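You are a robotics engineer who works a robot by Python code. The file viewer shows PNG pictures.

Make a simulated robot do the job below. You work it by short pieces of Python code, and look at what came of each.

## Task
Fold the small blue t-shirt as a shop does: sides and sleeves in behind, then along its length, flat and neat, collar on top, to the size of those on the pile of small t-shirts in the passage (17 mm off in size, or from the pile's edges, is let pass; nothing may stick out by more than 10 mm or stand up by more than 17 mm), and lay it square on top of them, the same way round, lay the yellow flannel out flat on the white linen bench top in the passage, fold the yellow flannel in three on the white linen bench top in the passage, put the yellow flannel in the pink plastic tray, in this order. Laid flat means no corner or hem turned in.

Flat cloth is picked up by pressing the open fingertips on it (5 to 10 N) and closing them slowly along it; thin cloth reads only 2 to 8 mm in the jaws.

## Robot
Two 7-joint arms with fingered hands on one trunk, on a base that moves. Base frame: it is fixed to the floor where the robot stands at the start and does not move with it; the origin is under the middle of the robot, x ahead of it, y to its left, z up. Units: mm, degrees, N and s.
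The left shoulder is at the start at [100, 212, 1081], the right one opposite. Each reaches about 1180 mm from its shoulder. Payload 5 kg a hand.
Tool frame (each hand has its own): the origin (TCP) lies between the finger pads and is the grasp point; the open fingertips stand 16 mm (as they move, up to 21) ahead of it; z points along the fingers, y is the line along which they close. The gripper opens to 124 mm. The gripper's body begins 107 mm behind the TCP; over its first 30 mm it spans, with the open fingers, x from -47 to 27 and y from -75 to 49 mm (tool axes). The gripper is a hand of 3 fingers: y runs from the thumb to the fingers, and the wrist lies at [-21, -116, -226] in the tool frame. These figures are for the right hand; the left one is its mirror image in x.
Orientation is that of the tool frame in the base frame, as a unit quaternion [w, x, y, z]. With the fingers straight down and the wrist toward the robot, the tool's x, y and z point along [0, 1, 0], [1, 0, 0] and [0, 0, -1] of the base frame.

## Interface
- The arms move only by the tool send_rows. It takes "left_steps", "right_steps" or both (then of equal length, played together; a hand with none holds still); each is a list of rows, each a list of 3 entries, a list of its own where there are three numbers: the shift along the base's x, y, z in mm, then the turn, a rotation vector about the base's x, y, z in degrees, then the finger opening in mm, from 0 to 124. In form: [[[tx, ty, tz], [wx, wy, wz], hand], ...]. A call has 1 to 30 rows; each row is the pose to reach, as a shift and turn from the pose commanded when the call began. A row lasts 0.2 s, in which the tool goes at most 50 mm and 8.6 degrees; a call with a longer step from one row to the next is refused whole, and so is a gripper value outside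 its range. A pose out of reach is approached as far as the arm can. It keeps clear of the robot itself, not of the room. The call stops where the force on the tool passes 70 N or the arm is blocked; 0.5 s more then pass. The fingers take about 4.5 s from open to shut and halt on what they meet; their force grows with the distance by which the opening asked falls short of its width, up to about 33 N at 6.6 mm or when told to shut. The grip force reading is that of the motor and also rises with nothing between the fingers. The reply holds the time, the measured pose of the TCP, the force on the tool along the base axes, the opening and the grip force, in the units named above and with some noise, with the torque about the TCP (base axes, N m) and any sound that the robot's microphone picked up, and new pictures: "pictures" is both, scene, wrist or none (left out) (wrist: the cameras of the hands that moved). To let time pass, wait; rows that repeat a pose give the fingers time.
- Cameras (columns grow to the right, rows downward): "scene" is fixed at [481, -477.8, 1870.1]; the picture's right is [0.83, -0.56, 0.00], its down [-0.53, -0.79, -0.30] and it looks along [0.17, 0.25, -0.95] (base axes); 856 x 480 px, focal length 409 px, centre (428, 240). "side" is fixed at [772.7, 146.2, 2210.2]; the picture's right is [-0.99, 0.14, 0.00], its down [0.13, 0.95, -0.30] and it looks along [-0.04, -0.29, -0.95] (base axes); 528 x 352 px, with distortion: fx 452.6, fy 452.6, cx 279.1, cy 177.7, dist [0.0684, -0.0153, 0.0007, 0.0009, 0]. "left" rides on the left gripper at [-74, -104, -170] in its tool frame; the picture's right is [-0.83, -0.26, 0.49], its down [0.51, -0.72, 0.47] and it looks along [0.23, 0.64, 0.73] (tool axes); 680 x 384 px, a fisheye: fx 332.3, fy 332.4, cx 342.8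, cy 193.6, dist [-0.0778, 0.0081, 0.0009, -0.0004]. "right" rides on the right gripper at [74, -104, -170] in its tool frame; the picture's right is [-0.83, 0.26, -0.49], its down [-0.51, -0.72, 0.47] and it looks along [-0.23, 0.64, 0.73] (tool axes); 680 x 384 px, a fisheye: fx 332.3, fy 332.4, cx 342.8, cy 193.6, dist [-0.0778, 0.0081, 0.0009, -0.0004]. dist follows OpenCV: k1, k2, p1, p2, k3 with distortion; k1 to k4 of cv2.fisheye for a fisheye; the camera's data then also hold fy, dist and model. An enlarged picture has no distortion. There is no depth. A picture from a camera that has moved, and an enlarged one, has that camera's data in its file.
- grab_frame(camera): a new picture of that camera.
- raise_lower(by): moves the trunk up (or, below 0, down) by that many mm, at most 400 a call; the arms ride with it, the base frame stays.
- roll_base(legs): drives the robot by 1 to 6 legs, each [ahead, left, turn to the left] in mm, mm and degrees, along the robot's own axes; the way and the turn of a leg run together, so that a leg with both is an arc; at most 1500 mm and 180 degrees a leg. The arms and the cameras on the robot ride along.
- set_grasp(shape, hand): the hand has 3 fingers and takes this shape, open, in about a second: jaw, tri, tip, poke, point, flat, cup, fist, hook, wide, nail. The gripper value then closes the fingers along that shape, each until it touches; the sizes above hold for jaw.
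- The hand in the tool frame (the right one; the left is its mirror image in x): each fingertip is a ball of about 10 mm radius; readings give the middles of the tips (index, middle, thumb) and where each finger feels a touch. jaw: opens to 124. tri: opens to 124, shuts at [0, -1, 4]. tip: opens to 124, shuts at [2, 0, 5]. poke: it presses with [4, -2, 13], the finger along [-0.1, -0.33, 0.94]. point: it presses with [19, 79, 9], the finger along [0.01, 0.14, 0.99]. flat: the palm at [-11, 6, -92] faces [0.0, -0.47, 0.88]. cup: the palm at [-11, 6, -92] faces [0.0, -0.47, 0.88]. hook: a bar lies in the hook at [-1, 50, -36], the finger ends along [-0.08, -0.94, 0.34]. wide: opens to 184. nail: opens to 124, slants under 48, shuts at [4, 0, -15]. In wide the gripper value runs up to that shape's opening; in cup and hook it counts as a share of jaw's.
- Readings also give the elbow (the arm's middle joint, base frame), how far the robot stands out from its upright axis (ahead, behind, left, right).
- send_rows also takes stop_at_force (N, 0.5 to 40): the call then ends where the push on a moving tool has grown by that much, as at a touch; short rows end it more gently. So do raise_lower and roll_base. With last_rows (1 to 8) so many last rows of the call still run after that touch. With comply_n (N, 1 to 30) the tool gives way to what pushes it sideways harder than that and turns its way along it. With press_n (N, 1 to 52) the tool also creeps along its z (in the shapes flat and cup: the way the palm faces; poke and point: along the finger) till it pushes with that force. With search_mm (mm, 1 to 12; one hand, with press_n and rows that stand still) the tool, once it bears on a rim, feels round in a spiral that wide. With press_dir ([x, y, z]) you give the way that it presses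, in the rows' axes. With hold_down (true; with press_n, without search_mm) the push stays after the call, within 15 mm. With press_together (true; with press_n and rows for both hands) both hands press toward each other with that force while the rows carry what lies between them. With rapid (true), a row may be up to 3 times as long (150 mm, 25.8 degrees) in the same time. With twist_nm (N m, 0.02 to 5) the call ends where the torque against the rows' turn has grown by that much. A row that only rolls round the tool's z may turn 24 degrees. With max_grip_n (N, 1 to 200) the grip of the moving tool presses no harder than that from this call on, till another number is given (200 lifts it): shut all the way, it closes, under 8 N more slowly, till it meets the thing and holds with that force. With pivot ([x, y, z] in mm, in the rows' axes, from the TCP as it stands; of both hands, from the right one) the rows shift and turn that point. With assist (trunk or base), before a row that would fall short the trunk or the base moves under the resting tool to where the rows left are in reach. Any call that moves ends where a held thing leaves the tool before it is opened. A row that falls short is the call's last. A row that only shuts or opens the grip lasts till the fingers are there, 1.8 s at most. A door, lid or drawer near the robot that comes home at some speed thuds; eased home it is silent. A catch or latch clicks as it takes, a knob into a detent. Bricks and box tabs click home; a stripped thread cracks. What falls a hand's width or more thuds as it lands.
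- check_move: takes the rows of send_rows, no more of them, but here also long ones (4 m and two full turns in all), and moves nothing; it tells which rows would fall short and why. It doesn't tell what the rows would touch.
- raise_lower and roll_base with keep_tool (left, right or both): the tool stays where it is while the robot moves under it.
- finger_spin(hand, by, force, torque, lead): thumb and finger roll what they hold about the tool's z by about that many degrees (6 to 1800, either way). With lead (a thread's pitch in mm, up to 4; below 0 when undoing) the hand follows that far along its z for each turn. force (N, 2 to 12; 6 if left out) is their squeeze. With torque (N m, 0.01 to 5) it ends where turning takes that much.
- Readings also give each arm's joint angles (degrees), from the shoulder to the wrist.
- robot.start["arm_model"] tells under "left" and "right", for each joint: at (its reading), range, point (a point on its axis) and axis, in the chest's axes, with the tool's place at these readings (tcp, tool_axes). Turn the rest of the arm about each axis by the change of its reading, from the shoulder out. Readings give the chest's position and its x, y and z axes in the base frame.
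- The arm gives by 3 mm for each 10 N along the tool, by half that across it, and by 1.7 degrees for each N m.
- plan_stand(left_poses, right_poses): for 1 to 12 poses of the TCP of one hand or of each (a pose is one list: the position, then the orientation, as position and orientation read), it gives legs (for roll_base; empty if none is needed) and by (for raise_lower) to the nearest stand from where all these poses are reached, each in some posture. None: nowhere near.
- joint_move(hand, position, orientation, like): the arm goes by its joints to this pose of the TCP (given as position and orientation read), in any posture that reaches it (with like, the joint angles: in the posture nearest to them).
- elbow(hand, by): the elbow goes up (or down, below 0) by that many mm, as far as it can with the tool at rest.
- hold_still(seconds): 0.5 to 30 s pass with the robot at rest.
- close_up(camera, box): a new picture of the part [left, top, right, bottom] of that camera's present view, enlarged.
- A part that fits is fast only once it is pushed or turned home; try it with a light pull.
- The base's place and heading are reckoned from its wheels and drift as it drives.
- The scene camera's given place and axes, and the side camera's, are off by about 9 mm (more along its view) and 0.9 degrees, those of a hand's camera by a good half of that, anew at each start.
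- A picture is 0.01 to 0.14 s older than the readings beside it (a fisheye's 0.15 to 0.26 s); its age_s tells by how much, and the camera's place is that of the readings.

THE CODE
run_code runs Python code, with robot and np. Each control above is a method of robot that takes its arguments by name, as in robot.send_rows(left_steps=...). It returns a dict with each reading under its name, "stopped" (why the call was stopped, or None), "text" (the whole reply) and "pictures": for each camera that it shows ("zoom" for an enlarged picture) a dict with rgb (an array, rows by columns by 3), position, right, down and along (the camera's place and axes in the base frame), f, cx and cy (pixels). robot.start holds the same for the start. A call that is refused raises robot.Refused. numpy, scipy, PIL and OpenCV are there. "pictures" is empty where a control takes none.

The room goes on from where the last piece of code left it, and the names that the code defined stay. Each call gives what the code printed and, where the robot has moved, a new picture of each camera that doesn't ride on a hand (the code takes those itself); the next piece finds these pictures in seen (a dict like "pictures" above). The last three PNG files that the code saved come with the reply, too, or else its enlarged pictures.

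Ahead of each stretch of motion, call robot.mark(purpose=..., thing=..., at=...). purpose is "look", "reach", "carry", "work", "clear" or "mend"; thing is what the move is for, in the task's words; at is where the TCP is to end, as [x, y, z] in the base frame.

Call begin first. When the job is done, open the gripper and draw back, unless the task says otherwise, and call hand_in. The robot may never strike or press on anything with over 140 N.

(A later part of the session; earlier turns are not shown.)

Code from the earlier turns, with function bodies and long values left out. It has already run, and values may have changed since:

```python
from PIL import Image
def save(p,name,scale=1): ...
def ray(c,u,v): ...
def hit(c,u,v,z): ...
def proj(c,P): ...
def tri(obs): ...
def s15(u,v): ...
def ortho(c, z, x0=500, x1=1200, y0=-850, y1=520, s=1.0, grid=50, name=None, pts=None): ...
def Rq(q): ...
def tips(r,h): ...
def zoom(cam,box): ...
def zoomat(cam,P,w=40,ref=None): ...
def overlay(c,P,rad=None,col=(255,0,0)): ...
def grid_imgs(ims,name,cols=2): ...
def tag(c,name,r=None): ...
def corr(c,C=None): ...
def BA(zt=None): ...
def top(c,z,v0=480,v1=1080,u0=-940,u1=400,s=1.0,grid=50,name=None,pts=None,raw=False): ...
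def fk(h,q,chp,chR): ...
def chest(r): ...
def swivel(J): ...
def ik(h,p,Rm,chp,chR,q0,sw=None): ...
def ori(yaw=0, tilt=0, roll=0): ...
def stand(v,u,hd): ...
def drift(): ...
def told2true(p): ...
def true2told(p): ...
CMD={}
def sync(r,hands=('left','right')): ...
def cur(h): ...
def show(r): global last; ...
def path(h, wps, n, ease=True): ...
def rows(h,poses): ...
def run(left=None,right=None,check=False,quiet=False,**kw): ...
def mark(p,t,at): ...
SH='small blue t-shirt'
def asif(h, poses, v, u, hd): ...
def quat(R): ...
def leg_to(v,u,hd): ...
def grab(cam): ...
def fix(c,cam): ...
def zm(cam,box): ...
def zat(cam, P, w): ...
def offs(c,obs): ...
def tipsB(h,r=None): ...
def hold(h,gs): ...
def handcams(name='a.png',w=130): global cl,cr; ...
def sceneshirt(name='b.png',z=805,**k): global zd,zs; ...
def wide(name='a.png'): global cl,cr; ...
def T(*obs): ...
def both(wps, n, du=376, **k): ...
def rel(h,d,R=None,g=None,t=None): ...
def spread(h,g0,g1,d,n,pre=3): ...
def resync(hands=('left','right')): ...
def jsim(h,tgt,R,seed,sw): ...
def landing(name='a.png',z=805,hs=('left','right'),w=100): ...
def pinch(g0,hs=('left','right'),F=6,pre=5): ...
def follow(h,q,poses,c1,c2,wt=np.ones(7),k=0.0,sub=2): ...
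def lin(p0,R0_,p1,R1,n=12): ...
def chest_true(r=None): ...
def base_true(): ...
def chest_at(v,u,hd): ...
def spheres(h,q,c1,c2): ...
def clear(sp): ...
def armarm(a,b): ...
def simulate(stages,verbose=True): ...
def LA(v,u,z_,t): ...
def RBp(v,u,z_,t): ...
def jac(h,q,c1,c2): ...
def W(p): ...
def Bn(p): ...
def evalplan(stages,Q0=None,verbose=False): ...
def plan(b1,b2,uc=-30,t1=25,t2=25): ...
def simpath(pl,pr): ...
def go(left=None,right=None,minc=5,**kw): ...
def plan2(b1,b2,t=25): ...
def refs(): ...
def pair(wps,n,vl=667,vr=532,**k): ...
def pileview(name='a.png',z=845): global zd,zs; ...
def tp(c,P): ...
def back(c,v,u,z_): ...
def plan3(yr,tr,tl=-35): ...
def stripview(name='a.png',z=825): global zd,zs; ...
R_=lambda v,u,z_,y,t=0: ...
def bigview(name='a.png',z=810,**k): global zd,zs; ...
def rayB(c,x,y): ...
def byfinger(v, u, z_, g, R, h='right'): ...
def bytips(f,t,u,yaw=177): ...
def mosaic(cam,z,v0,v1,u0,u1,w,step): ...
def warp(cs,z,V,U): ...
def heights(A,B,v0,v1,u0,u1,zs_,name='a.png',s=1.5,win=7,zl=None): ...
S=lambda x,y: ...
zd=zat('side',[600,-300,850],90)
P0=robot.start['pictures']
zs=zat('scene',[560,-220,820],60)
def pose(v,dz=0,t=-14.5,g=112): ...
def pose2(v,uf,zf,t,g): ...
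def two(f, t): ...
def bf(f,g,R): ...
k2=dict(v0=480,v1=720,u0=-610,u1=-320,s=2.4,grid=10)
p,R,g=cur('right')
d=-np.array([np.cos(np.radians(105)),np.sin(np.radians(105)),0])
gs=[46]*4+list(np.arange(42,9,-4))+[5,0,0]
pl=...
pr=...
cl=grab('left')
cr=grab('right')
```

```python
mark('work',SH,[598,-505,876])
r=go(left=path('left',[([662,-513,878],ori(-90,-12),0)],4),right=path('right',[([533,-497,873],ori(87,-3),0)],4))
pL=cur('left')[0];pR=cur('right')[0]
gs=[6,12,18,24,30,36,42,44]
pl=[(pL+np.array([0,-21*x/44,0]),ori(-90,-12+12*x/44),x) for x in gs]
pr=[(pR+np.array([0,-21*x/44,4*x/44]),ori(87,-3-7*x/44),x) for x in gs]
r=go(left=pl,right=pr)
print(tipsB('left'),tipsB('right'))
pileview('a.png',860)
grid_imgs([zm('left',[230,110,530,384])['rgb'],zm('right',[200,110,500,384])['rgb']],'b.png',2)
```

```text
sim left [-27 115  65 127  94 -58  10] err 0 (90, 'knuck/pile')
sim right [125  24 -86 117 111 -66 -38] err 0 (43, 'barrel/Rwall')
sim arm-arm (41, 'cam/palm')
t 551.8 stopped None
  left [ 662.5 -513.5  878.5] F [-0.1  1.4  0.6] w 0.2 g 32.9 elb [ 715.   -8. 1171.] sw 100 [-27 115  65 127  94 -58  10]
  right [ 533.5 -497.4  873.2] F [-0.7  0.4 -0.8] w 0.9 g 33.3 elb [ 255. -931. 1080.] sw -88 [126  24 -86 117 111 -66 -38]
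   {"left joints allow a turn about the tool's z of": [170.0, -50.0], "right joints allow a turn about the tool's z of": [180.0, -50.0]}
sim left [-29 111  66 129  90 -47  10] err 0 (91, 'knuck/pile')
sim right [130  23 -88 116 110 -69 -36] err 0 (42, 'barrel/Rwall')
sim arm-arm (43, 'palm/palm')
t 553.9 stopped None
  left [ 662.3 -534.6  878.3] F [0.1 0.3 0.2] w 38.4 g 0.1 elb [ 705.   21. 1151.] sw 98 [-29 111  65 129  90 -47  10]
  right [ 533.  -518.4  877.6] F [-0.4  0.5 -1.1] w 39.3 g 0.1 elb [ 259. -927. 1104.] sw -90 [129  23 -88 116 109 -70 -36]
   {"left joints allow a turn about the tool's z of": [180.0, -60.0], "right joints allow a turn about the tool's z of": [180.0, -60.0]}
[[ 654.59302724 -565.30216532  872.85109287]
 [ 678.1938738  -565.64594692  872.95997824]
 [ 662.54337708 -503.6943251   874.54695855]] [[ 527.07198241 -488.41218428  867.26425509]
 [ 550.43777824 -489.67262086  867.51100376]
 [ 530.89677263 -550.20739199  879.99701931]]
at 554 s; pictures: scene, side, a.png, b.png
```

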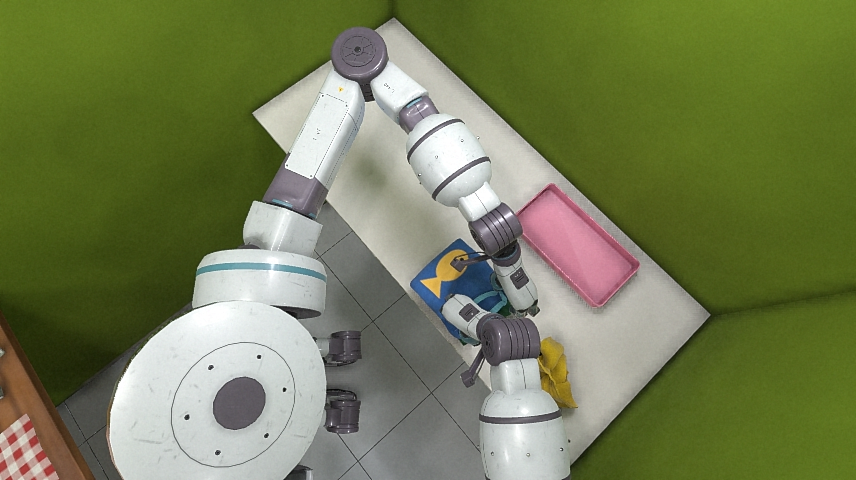

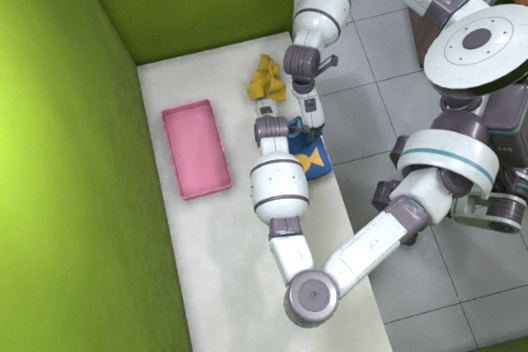

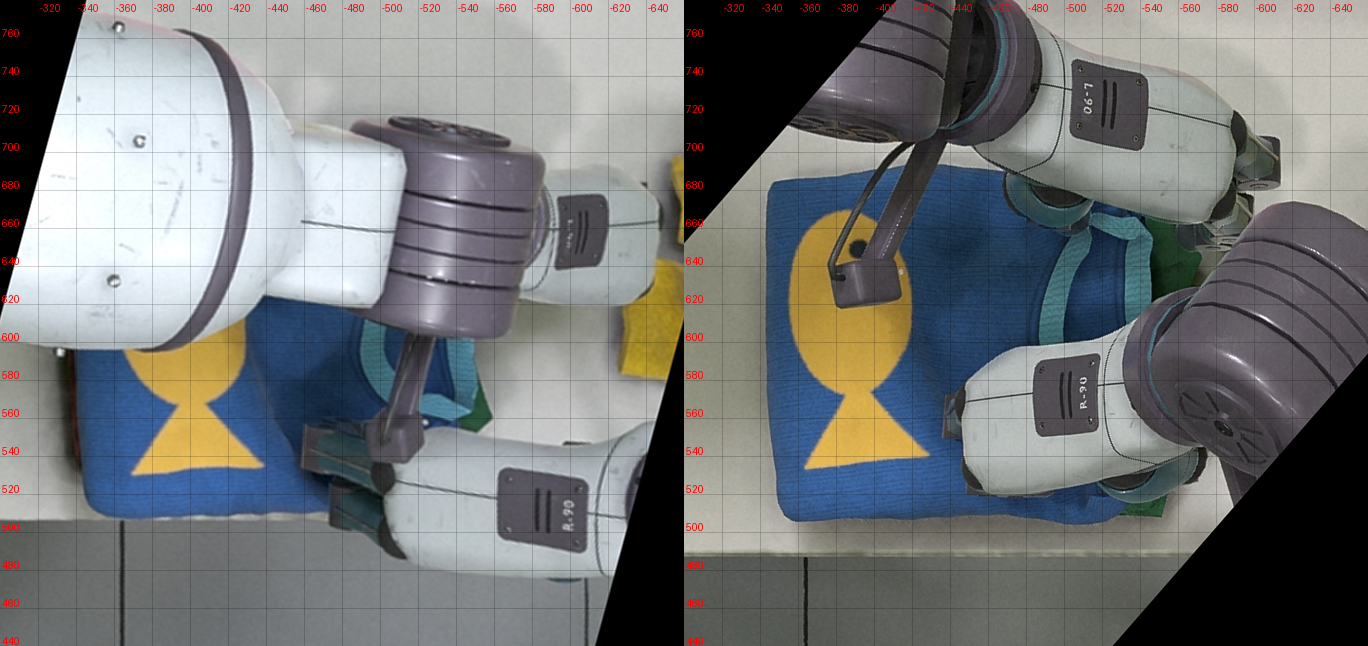

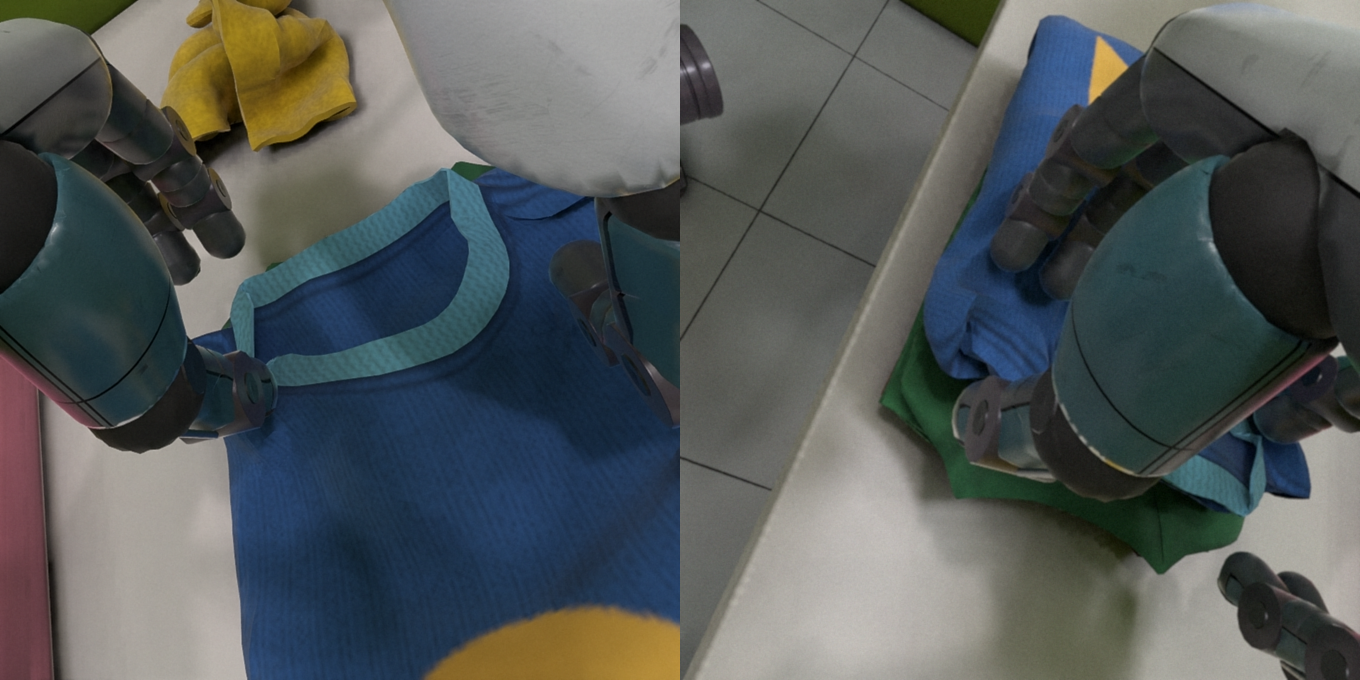

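```python
pL,RL,_=cur('left');pR,RR,_=cur('right')
pl=path('left',[(pL+np.array([0,-52,-4]),ori(-90,4),40),(pL+np.array([0,-60,30]),ori(-90,4),40)],11)
pr=path('right',[(pR+np.array([0,-52,1]),ori(87,-16),30),(pR+np.array([0,-58,36]),ori(87,-18),30)],11)
r=go(left=pl,right=pr)
mark('clear',SH,[720,-300,940])
pl=path('left',[([690,-520,945],None,50),([760,-260,930],ori(-90,10),80)],12)
pr=path('right',[([500,-540,945],None,40),([400,-470,940],ori(95,-14),60)],12)
r=go(left=pl,right=pr)
pileview('b.png',858)
A=mosaic('scene',855,480,720,-600,-320,55,120);B=mosaic('side',855,480,720,-600,-320,44,120)
Z,Q,V,U=heights(A,B,480,720,-600,-320,np.arange(800,896,2.0),s=1.0,win=6)
```

```text
sim left [-29 117  68 125  90 -43  14] err 0 (92, 'knuck/pile')
sim right [134  25 -88 115 110 -77 -38] err 0 (32, 'barrel/Rwall')
sim arm-arm (37, 'cam/palm')
t 556.9 stopped None
  left [ 662.3 -594.7  908. ] F [-0.1  0.3 -0.1] w 40.9 g 0.1 elb [ 722.  -25. 1169.] sw 99 [-30 117  68 125  89 -44  14]
  right [ 532.9 -576.1  913.3] F [-0.5  0.8 -1.9] w 31.2 g 0.1 elb [ 242. -933. 1146.] sw -93 [134  25 -88 115 110 -77 -38]
   {"left joints allow a turn about the tool's z of": [190.0, -50.0], "right joints allow a turn about the tool's z of": [190.0, -60.0]}
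sim left [-23  72  73 122 116 -67 -37] err 0 (71, 'elbow/Lwall')
sim right [137  25 -83 134 115 -71 -27] err 0 (39, 'barrel/Rwall')
sim arm-arm (50, 'cam/knuck')
t 559.7 stopped None
  left [ 759.2 -259.1  929.9] F [-0.  -0.3  0.3] w 78.5 g 0.1 elb [ 510.  224. 1012.] sw 75 [-22  72  72 122 115 -67 -36]
  right [ 399.  -470.   939.5] F [-0.2  0.6 -1.2] w 58.7 g 0.1 elb [ 244. -928. 1166.] sw -93 [137  24 -83 134 114 -71 -26]
   {"left joints allow a turn about the tool's z of": [160.0, -140.0], "right joints allow a turn about the tool's z of": [30.0, -160.0]}
at 560 s; pictures: scene, side, b.png, a.png
```

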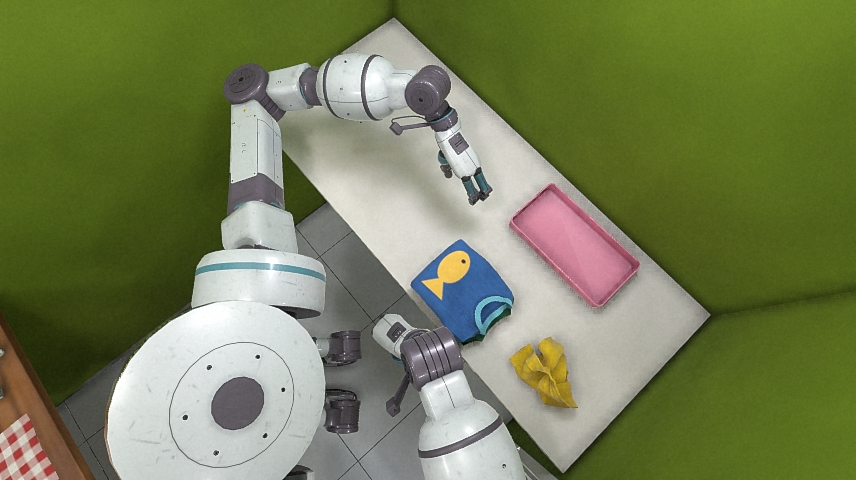

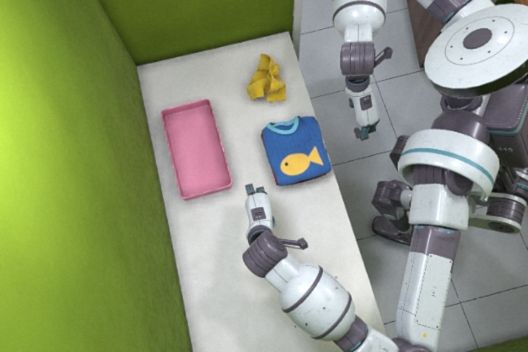

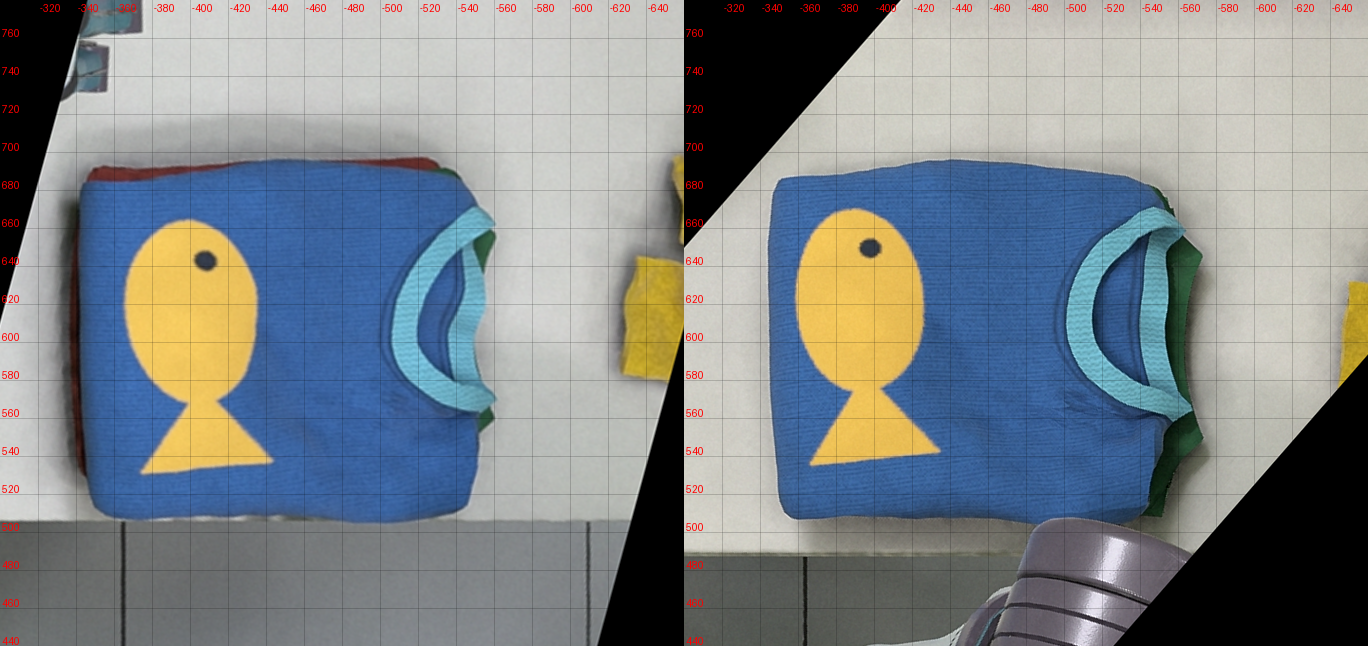

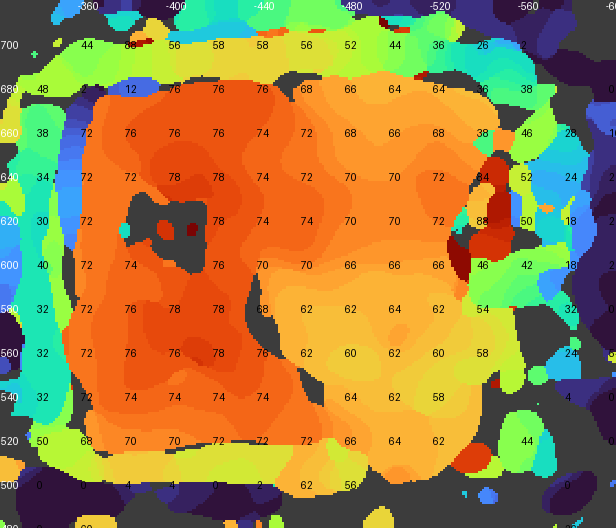

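```python
for yw in (-175,-5):
    print(yw)
    o=evalplan([dict(name='a',left=R_(660,-290,900,(yw-90)/2,5),n=8),dict(name='b',left=R_(598,-318,858,yw,0),n=8),dict(name='c',left=R_(598,-345,858,yw,0),n=4),dict(name='d',left=R_(598,-385,880,yw,0),n=4)],verbose=True)
```

```text
-175
a arm-arm (215, 'knuck/knuck')
     l [-22  82  66 125 129 -79 -65] err 0 (74, 'elbow/Lwall') elb [ 572  188 1052]
     r [137  24 -83 134 114 -71 -26] err 0 (103, 'fore0/Rwall') elb [ 244 -928 1166]
b arm-arm (145, 'knuck/knuck')
     l [-26  98  61 130 129 -86 -91] err 0 (77, 'knuck/pile') elb [ 653  109 1110]
     r [137  24 -83 134 114 -71 -26] err 0 (103, 'fore0/Rwall') elb [ 244 -928 1166]
c arm-arm (133, 'knuck/knuck')
     l [-27 102  61 129 130 -83 -90] err 0 (75, 'knuck/pile') elb [ 672   83 1124]
     r [137  24 -83 134 114 -71 -26] err 0 (103, 'fore0/Rwall') elb [ 244 -928 1166]
d arm-arm (115, 'knuck/knuck')
     l [-27 108  63 126 133 -81 -88] err 0 (80, 'knuck/pile') elb [ 693   44 1147]
     r [137  24 -83 134 114 -71 -26] err 0 (103, 'fore0/Rwall') elb [ 244 -928 1166]
-5
a arm-arm (197, 'cam/knuck')
     l [-63  70 105 143  75 -54  34] err 56 (44, 'elbow/Lwall') elb [ 480  243 1112]
     r [137  24 -83 134 114 -71 -26] err 0 (103, 'fore0/Rwall') elb [ 244 -928 1166]
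b arm-arm (136, 'wrist/palm')
     l [-64  98 103 143  56 -97  95] err 131 (59, 'elbow/Lwall') elb [ 657  105 1071]
     r [137  24 -83 134 114 -71 -26] err 0 (103, 'fore0/Rwall') elb [ 244 -928 1166]
c arm-arm (110, 'wrist/palm')
     l [ -64  103  102  143   55 -100   98] err 128 (78, 'knuck/pile') elb [ 680   73 1063]
     r [137  24 -83 134 114 -71 -26] err 0 (103, 'fore0/Rwall') elb [ 244 -928 1166]
d arm-arm (77, 'wrist/palm')
     l [ -62  109  103  143   57 -105  102] err 115 (78, 'knuck/pile') elb [ 708   25 1060]
     r [137  24 -83 134 114 -71 -26] err 0 (103, 'fore0/Rwall') elb [ 244 -928 1166]
at 560 s; pictures: none, as the robot has not moved
```

```python
mark('work',SH,[597,-335,858])
pl=path('left',[([660,-285,905],ori(-135,5),110),([597,-310,875],ori(-172,1),118),([597,-314,857],ori(-175,1),118)],15)
run(left=pl,check=True)
r=go(left=pl)
print(tipsB('left'))
pileview('a.png',856)
```

```text
every row is in reach
left fingertips at the last pose, as now bent (base frame): [[588.0, -240.0, 853.0], [593.0, -264.0, 853.0], [686.0, -228.0, 852.0]]
sim left [-26  97  61 130 129 -87 -91] err 0 (73, 'elbow/Lwall')
sim arm-arm (145, 'knuck/knuck')
t 563.1 stopped None
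  left [ 597.6 -315.5  856.7] F [-0.3  0.1  0.3] w 117.4 g 0.1 elb [ 651.  111. 1109.] sw 94 [-26  97  60 130 129 -86 -92]
  right [ 399.9 -470.4  939.6] F [-0.   0.5 -1.7] w 58.7 g 0.0 elb [ 244. -928. 1167.] sw -93 [137  24 -83 134 114 -71 -26]
   {"left joints allow a turn about the tool's z of": [100.0, -70.0]}
[[ 529.13662405 -311.90876724  852.55492583]
 [ 531.1096167  -337.23233154  852.98433405]
 [ 666.82210599 -310.26440218  852.80815945]]
at 563 s; pictures: scene, side, a.png
```

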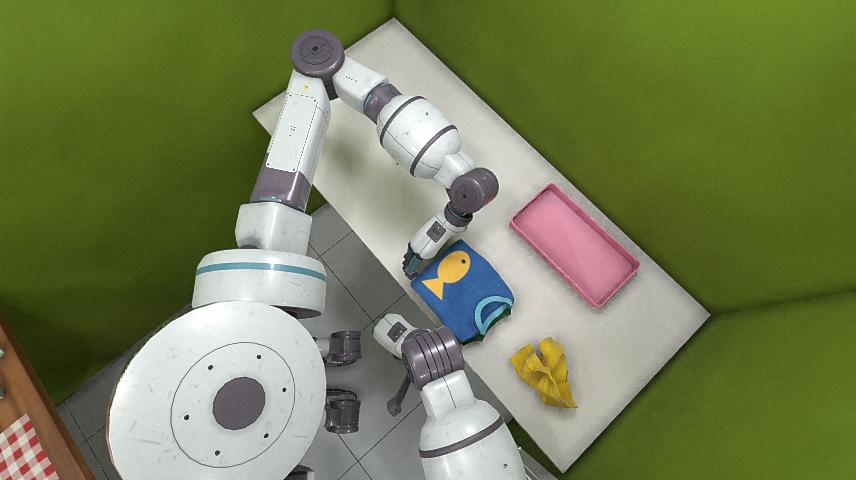

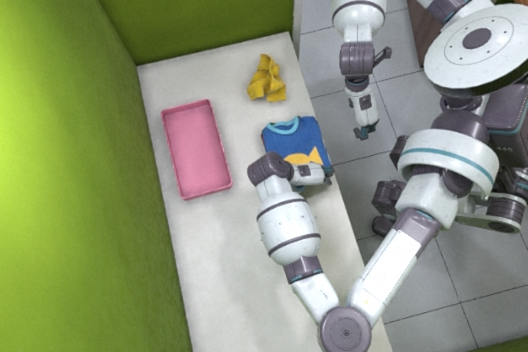

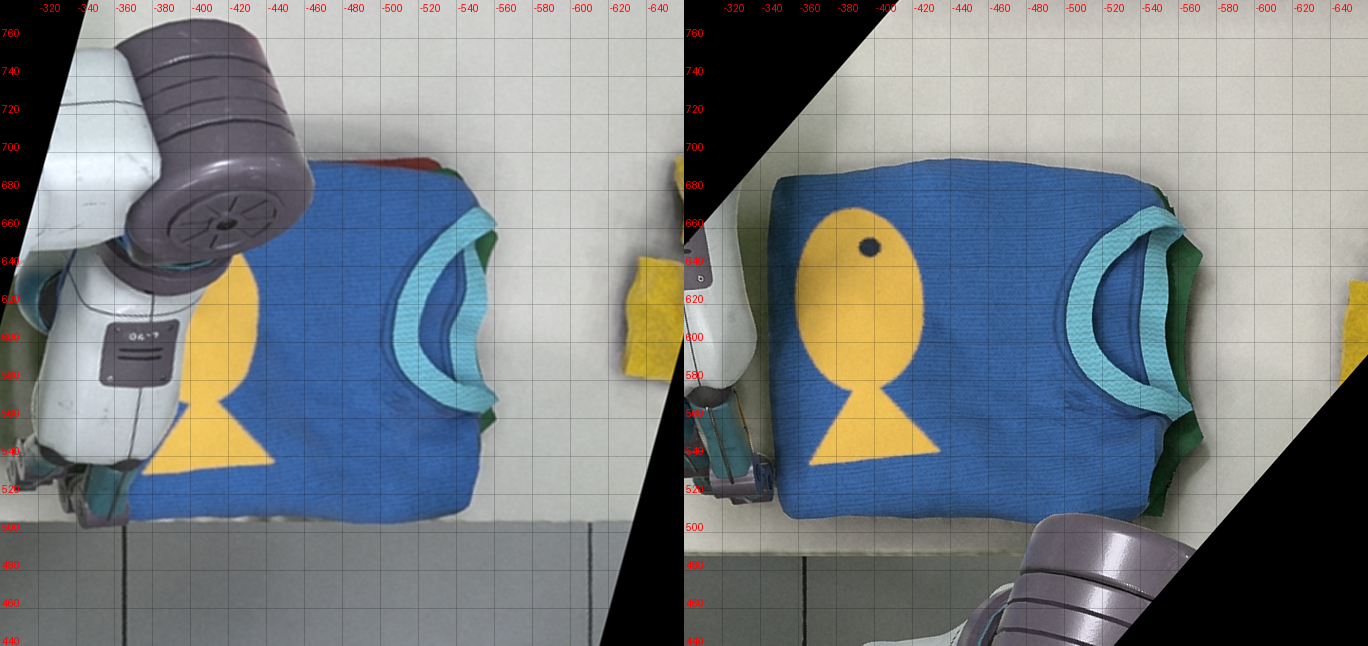

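```python
pl=path('left',[([598,-327,856],ori(-185.5,1),118),([598,-343,856],ori(-185.5,1),118)],9)
r=go(left=pl)
print(tipsB('left'))
pileview('a.png',856)
```

```text
sim left [-27 105  60 128 131 -87 -98] err 0 (73, 'knuck/pile')
sim arm-arm (136, 'knuck/knuck')
t 565.3 stopped None
  left [ 598.1 -342.8  856.7] F [0.2 0.6 0.2] w 117.4 g 0.0 elb [ 683.   66. 1129.] sw 97 [-29 104  63 128 130 -88 -98]
  right [ 399.8 -470.5  939.6] F [-0.1  0.5 -1.2] w 58.7 g 0.1 elb [ 244. -927. 1167.] sw -93 [137  24 -83 134 114 -71 -26]
   {"left joints allow a turn about the tool's z of": [100.0, -90.0]}
[[ 531.32644201 -327.20082275  852.42268644]
 [ 528.80804063 -352.4745943   852.92679553]
 [ 667.14887457 -349.83005798  852.91718382]]
at 565 s; pictures: scene, side, a.png
```

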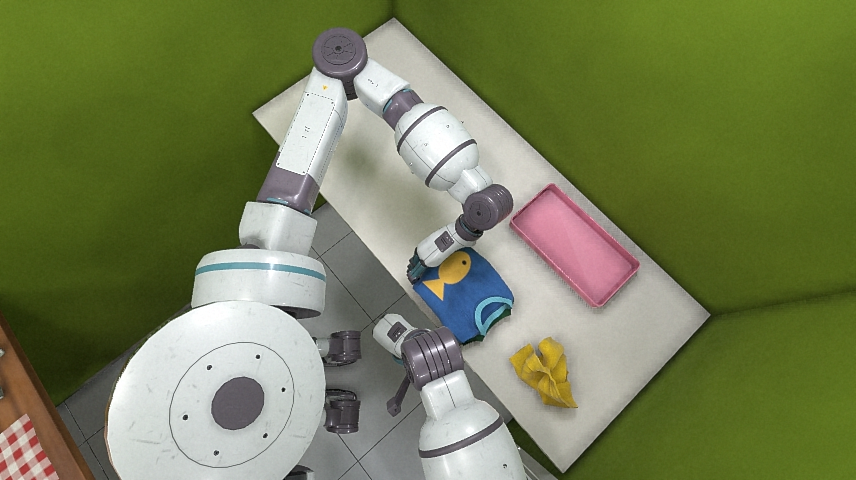

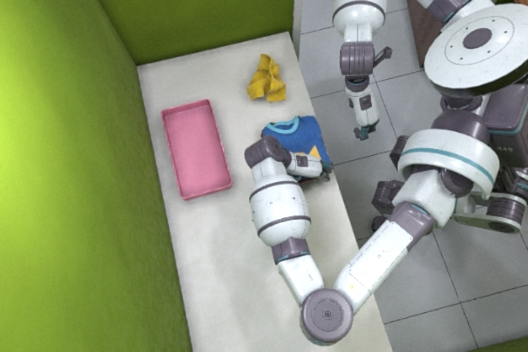

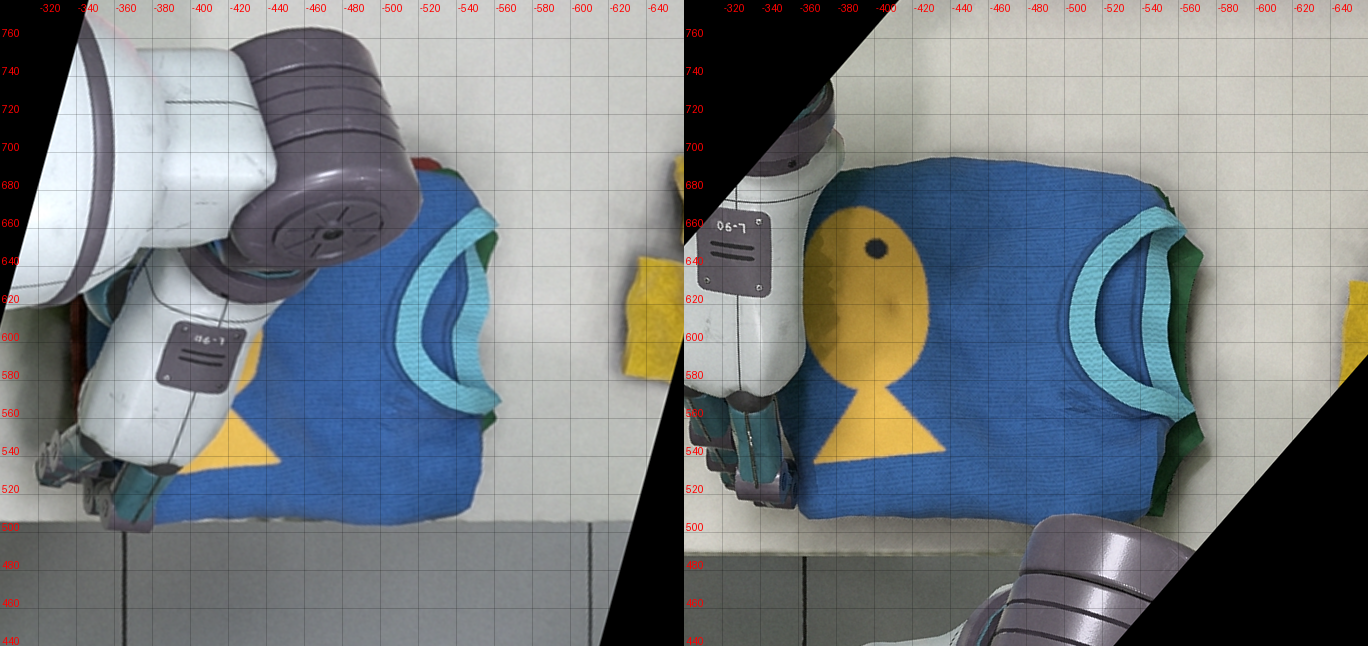

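```python
r=go(left=path('left',[([598,-352,855],None,118)],4))
pileview('a.png',856)
Image.fromarray(zm('right',[300,200,600,384])['rgb']).save('b.png')
```

```text
sim left [-30 106  63 127 131 -87 -98] err 0 (72, 'knuck/pile')
sim arm-arm (134, 'knuck/knuck')
t 566.5 stopped None
  left [ 598.  -351.3  855. ] F [0.1 0.7 0.6] w 117.4 g 0.1 elb [ 688.   57. 1132.] sw 98 [-29 106  62 127 130 -87 -98]
  right [ 399.7 -470.3  939.6] F [-0.2  0.5 -1.2] w 58.7 g 0.0 elb [ 244. -928. 1167.] sw -93 [137  24 -83 134 114 -71 -26]
   {"left joints allow a turn about the tool's z of": [110.0, -90.0]}
at 567 s; pictures: scene, side, a.png, b.png
```

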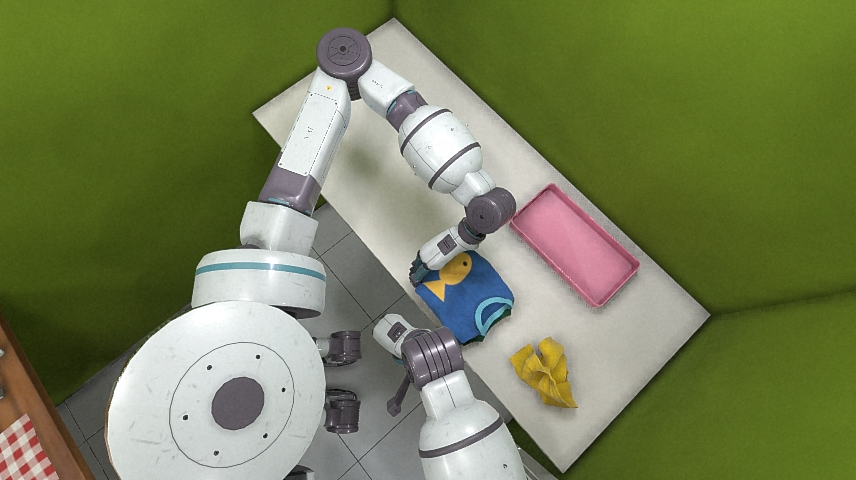

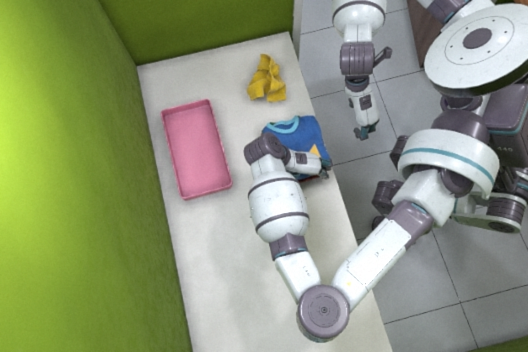

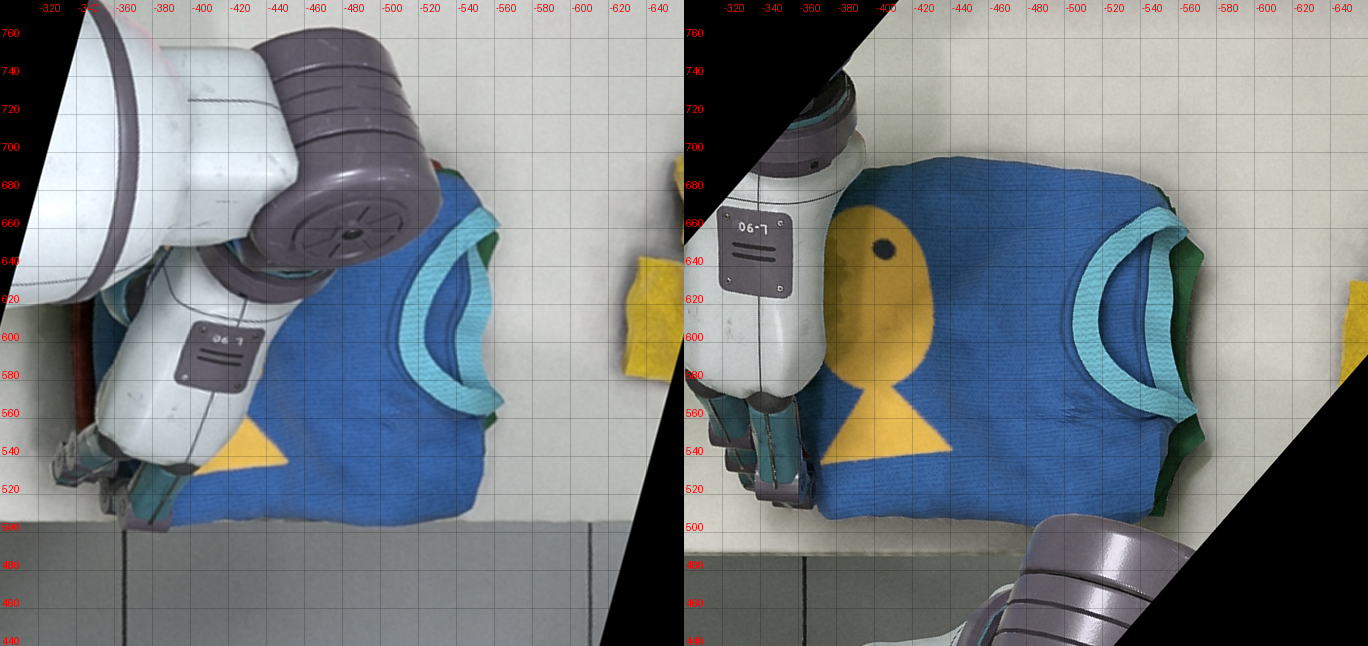

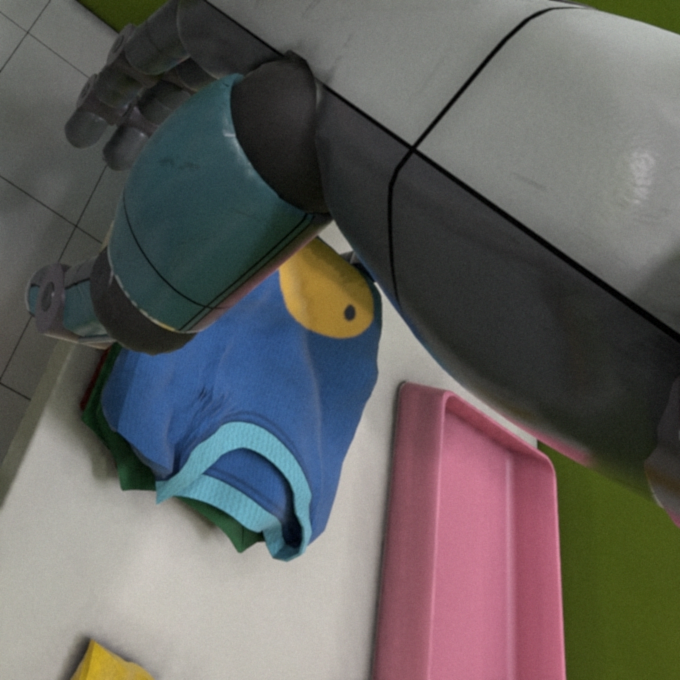

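```python
R=ori(-184,1)
r=go(left=path('left',[([598,-326,858],R,110),([598,-330,905],R,60),([598,-370,903],R,14)],18))
r=go(left=path('left',[([598,-370,858],R,14)],5)+[(np.array([598,-370,858.]),R,14)]*2)
print(tipsB('left'))
pileview('a.png',856)
```

```text
sim left [-26 108  65 126 135 -88 -94] err 0 (72, 'knuck/pile')
sim arm-arm (115, 'knuck/knuck')
t 571.3 stopped None
  left [ 597.9 -370.4  902.7] F [-0.2  0.5  0.2] w 16.3 g 0.1 elb [ 693.   43. 1151.] sw 96 [-26 108  65 126 135 -88 -94]
  right [ 399.7 -470.4  939.6] F [-0.2  0.6 -1.5] w 58.7 g 0.0 elb [ 244. -928. 1166.] sw -93 [137  24 -83 134 114 -71 -26]
   {"left joints allow a turn about the tool's z of": [110.0, -90.0]}
sim left [-29 108  62 126 132 -85 -96] err 0 (75, 'knuck/pile')
sim arm-arm (116, 'knuck/knuck')
t 572.8 stopped None
  left [ 598.1 -369.9  858.3] F [0.  0.9 1.6] w 12.9 g 0.1 elb [ 696.   41. 1141.] sw 99 [-28 108  62 126 132 -85 -96]
  right [ 399.6 -470.3  939.7] F [-0.5  0.8 -1.2] w 58.7 g 0.0 elb [ 244. -928. 1166.] sw -93 [137  24 -83 134 114 -71 -26]
   {'left_mean force': [-0.07, 0.83, 1.36], 'right_mean force': [-0.37, 0.68, -1.33], "left joints allow a turn about the tool's z of": [110.0, -90.0]}
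[[ 582.68897679 -360.53269196  853.2726463 ]
 [ 580.94834334 -384.86818342  853.96838376]
 [ 615.69293372 -370.48600426  853.17066065]]
at 573 s; pictures: scene, side, a.png
```

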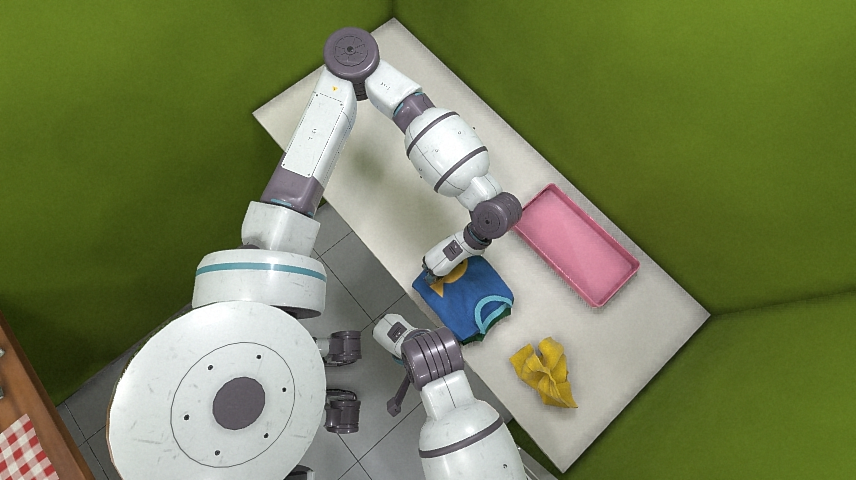

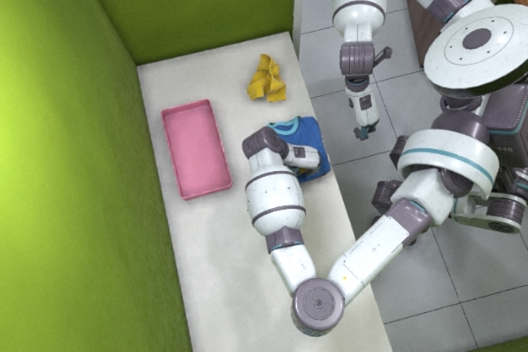

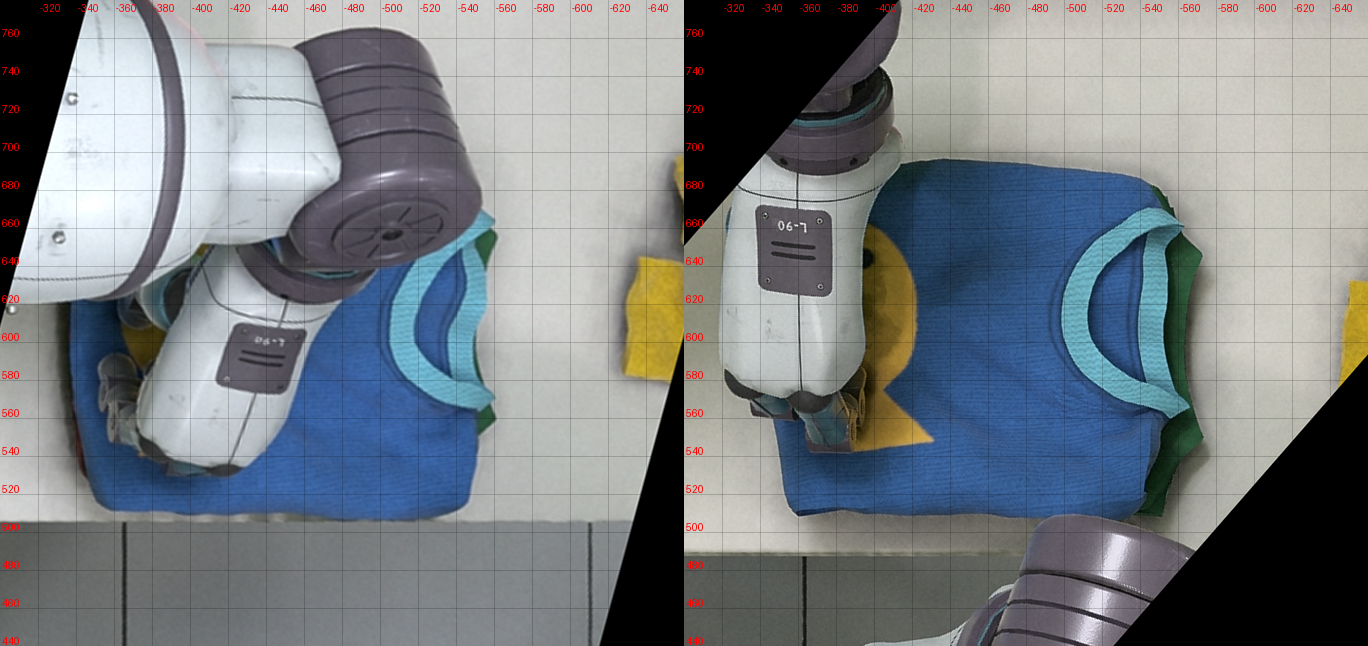

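```python
R=ori(-184,1)
gs=np.linspace(19,122,20)
r=go(left=[(np.array([598,-370-5*i/19,855.5]),R,g) for i,g in enumerate(gs)]+[(np.array([598,-375,855.5]),R,122)]*2)
print(tipsB('left'))
mark('clear',SH,[740,-270,935])
r=go(left=path('left',[([598,-376,905],R,122),([740,-270,935],ori(-120,8),90)],14))
pileview('b.png',858)
def hmap(name='a.png'):
    A=mosaic('scene',855,480,720,-600,-320,55,120);B=mosaic('side',855,480,720,-600,-320,44,120)
    return heights(A,B,480,720,-600,-320,np.arange(820,896,2.0),s=1.0,win=6,name=name)
Z,Q,V,U=hmap()
```

```text
sim left [-29 109  62 126 132 -84 -96] err 0 (73, 'knuck/pile')
sim arm-arm (127, 'knuck/knuck')
t 583.3 stopped None
  left [ 598.1 -374.3  855.7] F [-0.3  0.6  0.7] w 115.7 g 0.0 elb [ 699.   35. 1142.] sw 99 [-29 109  62 126 132 -84 -96]
  right [ 399.6 -470.3  939.7] F [-0.4  0.7 -1.3] w 58.7 g 0.1 elb [ 244. -928. 1166.] sw -93 [137  24 -83 134 114 -71 -26]
   {'left_mean force': [-0.4, 0.58, 0.72], 'right_mean force': [-0.45, 0.71, -1.34], "left joints allow a turn about the tool's z of": [110.0, -90.0]}
[[ 533.71941857 -362.06319618  850.50442059]
 [ 526.10000227 -385.89841317  851.40271136]
 [ 669.12448657 -378.93788725  852.88189048]]
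sim left [-18  81  67 115 130 -81 -61] err 0 (92, 'knuck/pile')
sim arm-arm (113, 'knuck/knuck')
t 586.7 stopped None
  left [ 739.7 -270.4  934.4] F [-0.4  0.1  0.1] w 92.2 g 0.0 elb [ 570.  190. 1049.] sw 79 [-18  82  65 115 130 -80 -62]
  right [ 399.7 -470.1  939.7] F [-0.2  0.4 -1.1] w 58.7 g 0.0 elb [ 244. -928. 1168.] sw -93 [137  24 -83 134 114 -71 -26]
   {"left joints allow a turn about the tool's z of": [130.0, -160.0]}
at 587 s; pictures: scene, side, b.png, a.png
```

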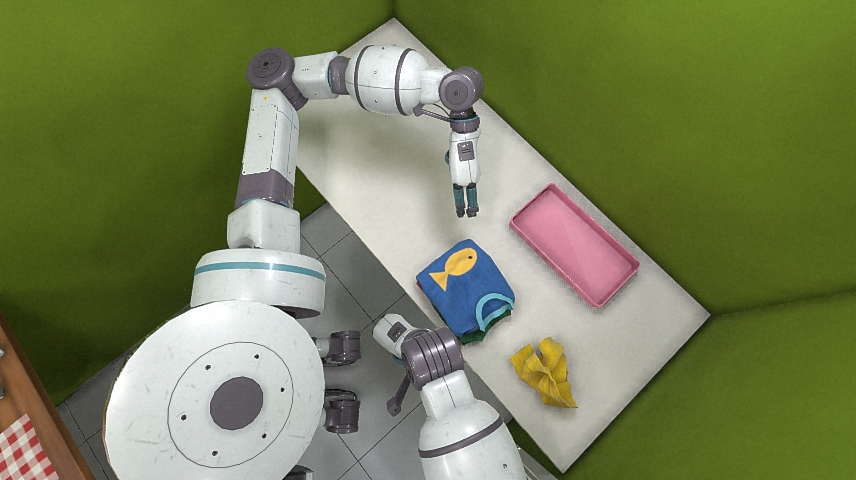

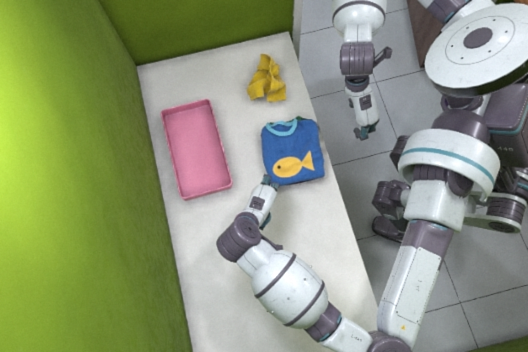

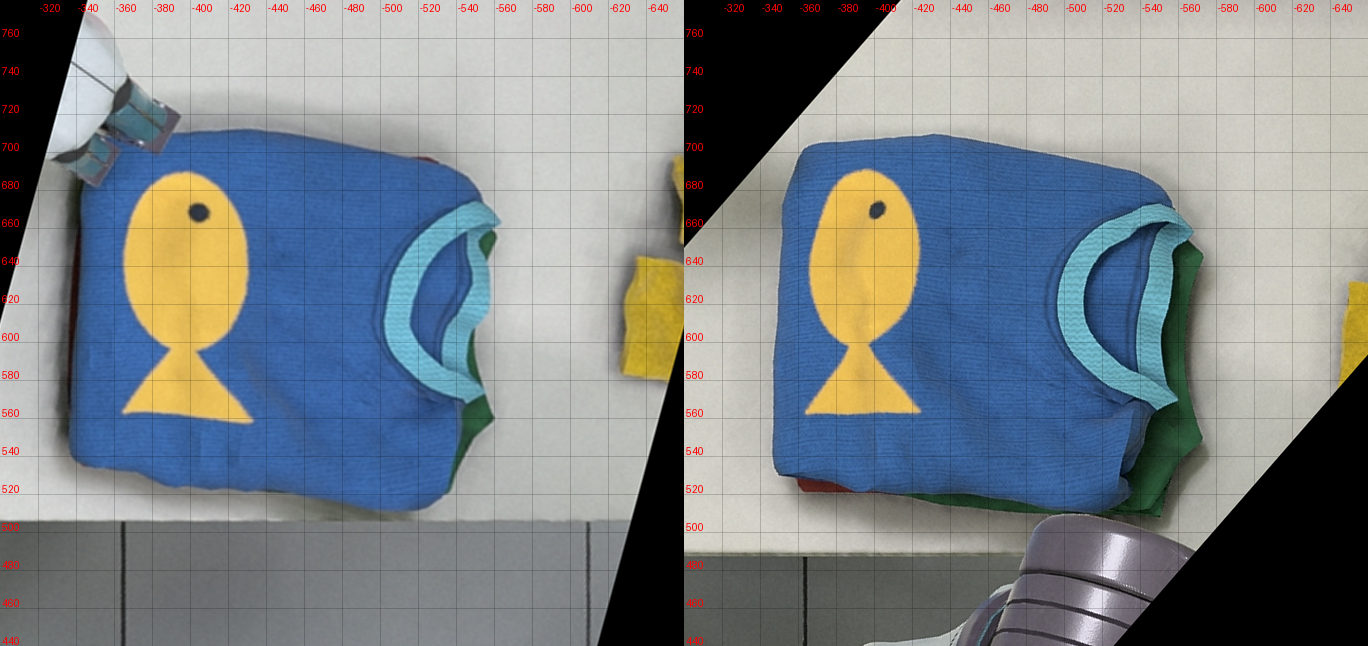

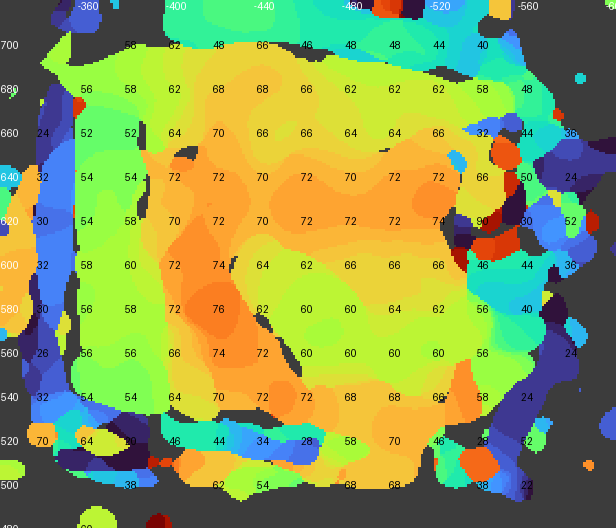

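```python
mark('mend',SH,[596,-380,857])
R=ori(-180,1)
r=go(left=path('left',[([640,-360,905],ori(-165,3),80),([617,-372,885],R,80),([617,-372,856],R,80)],14))
r=go(left=path('left',[([595,-379,856],R,80)],7))
print(tipsB('left'))
pileview('a.png',856)
```

```text
sim left [-27 108  59 124 132 -83 -96] err 0 (73, 'knuck/pile')
sim arm-arm (136, 'knuck/knuck')
t 590.0 stopped None
  left [ 617.5 -371.9  856.6] F [0.1 0.2 1.6] w 81.3 g 0.0 elb [ 694.   45. 1139.] sw 99 [-28 108  61 124 132 -84 -96]
  right [ 399.7 -470.3  939.7] F [-0.2  0.8 -1.2] w 58.7 g 0.0 elb [ 244. -928. 1167.] sw -93 [137  24 -83 134 114 -71 -26]
   {"left joints allow a turn about the tool's z of": [110.0, -90.0]}
sim left [-29 109  61 126 132 -82 -93] err 0 (73, 'knuck/pile')
sim arm-arm (123, 'knuck/knuck')
t 591.7 stopped None
  left [ 594.8 -379.1  856.2] F [0.6 0.7 0.8] w 78.3 g 0.0 elb [ 697.   39. 1143.] sw 99 [-28 108  61 126 132 -82 -93]
  right [ 399.7 -470.2  939.7] F [-0.4  0.9 -1.3] w 58.7 g 0.0 elb [ 244. -928. 1167.] sw -93 [137  24 -83 134 114 -71 -26]
   {"left joints allow a turn about the tool's z of": [110.0, -80.0]}
[[ 545.77197526 -371.24009306  852.50726724]
 [ 544.91881456 -395.74545703  852.60346359]
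 [ 646.43755923 -379.83627747  852.83256294]]
at 592 s; pictures: scene, side, a.png
```

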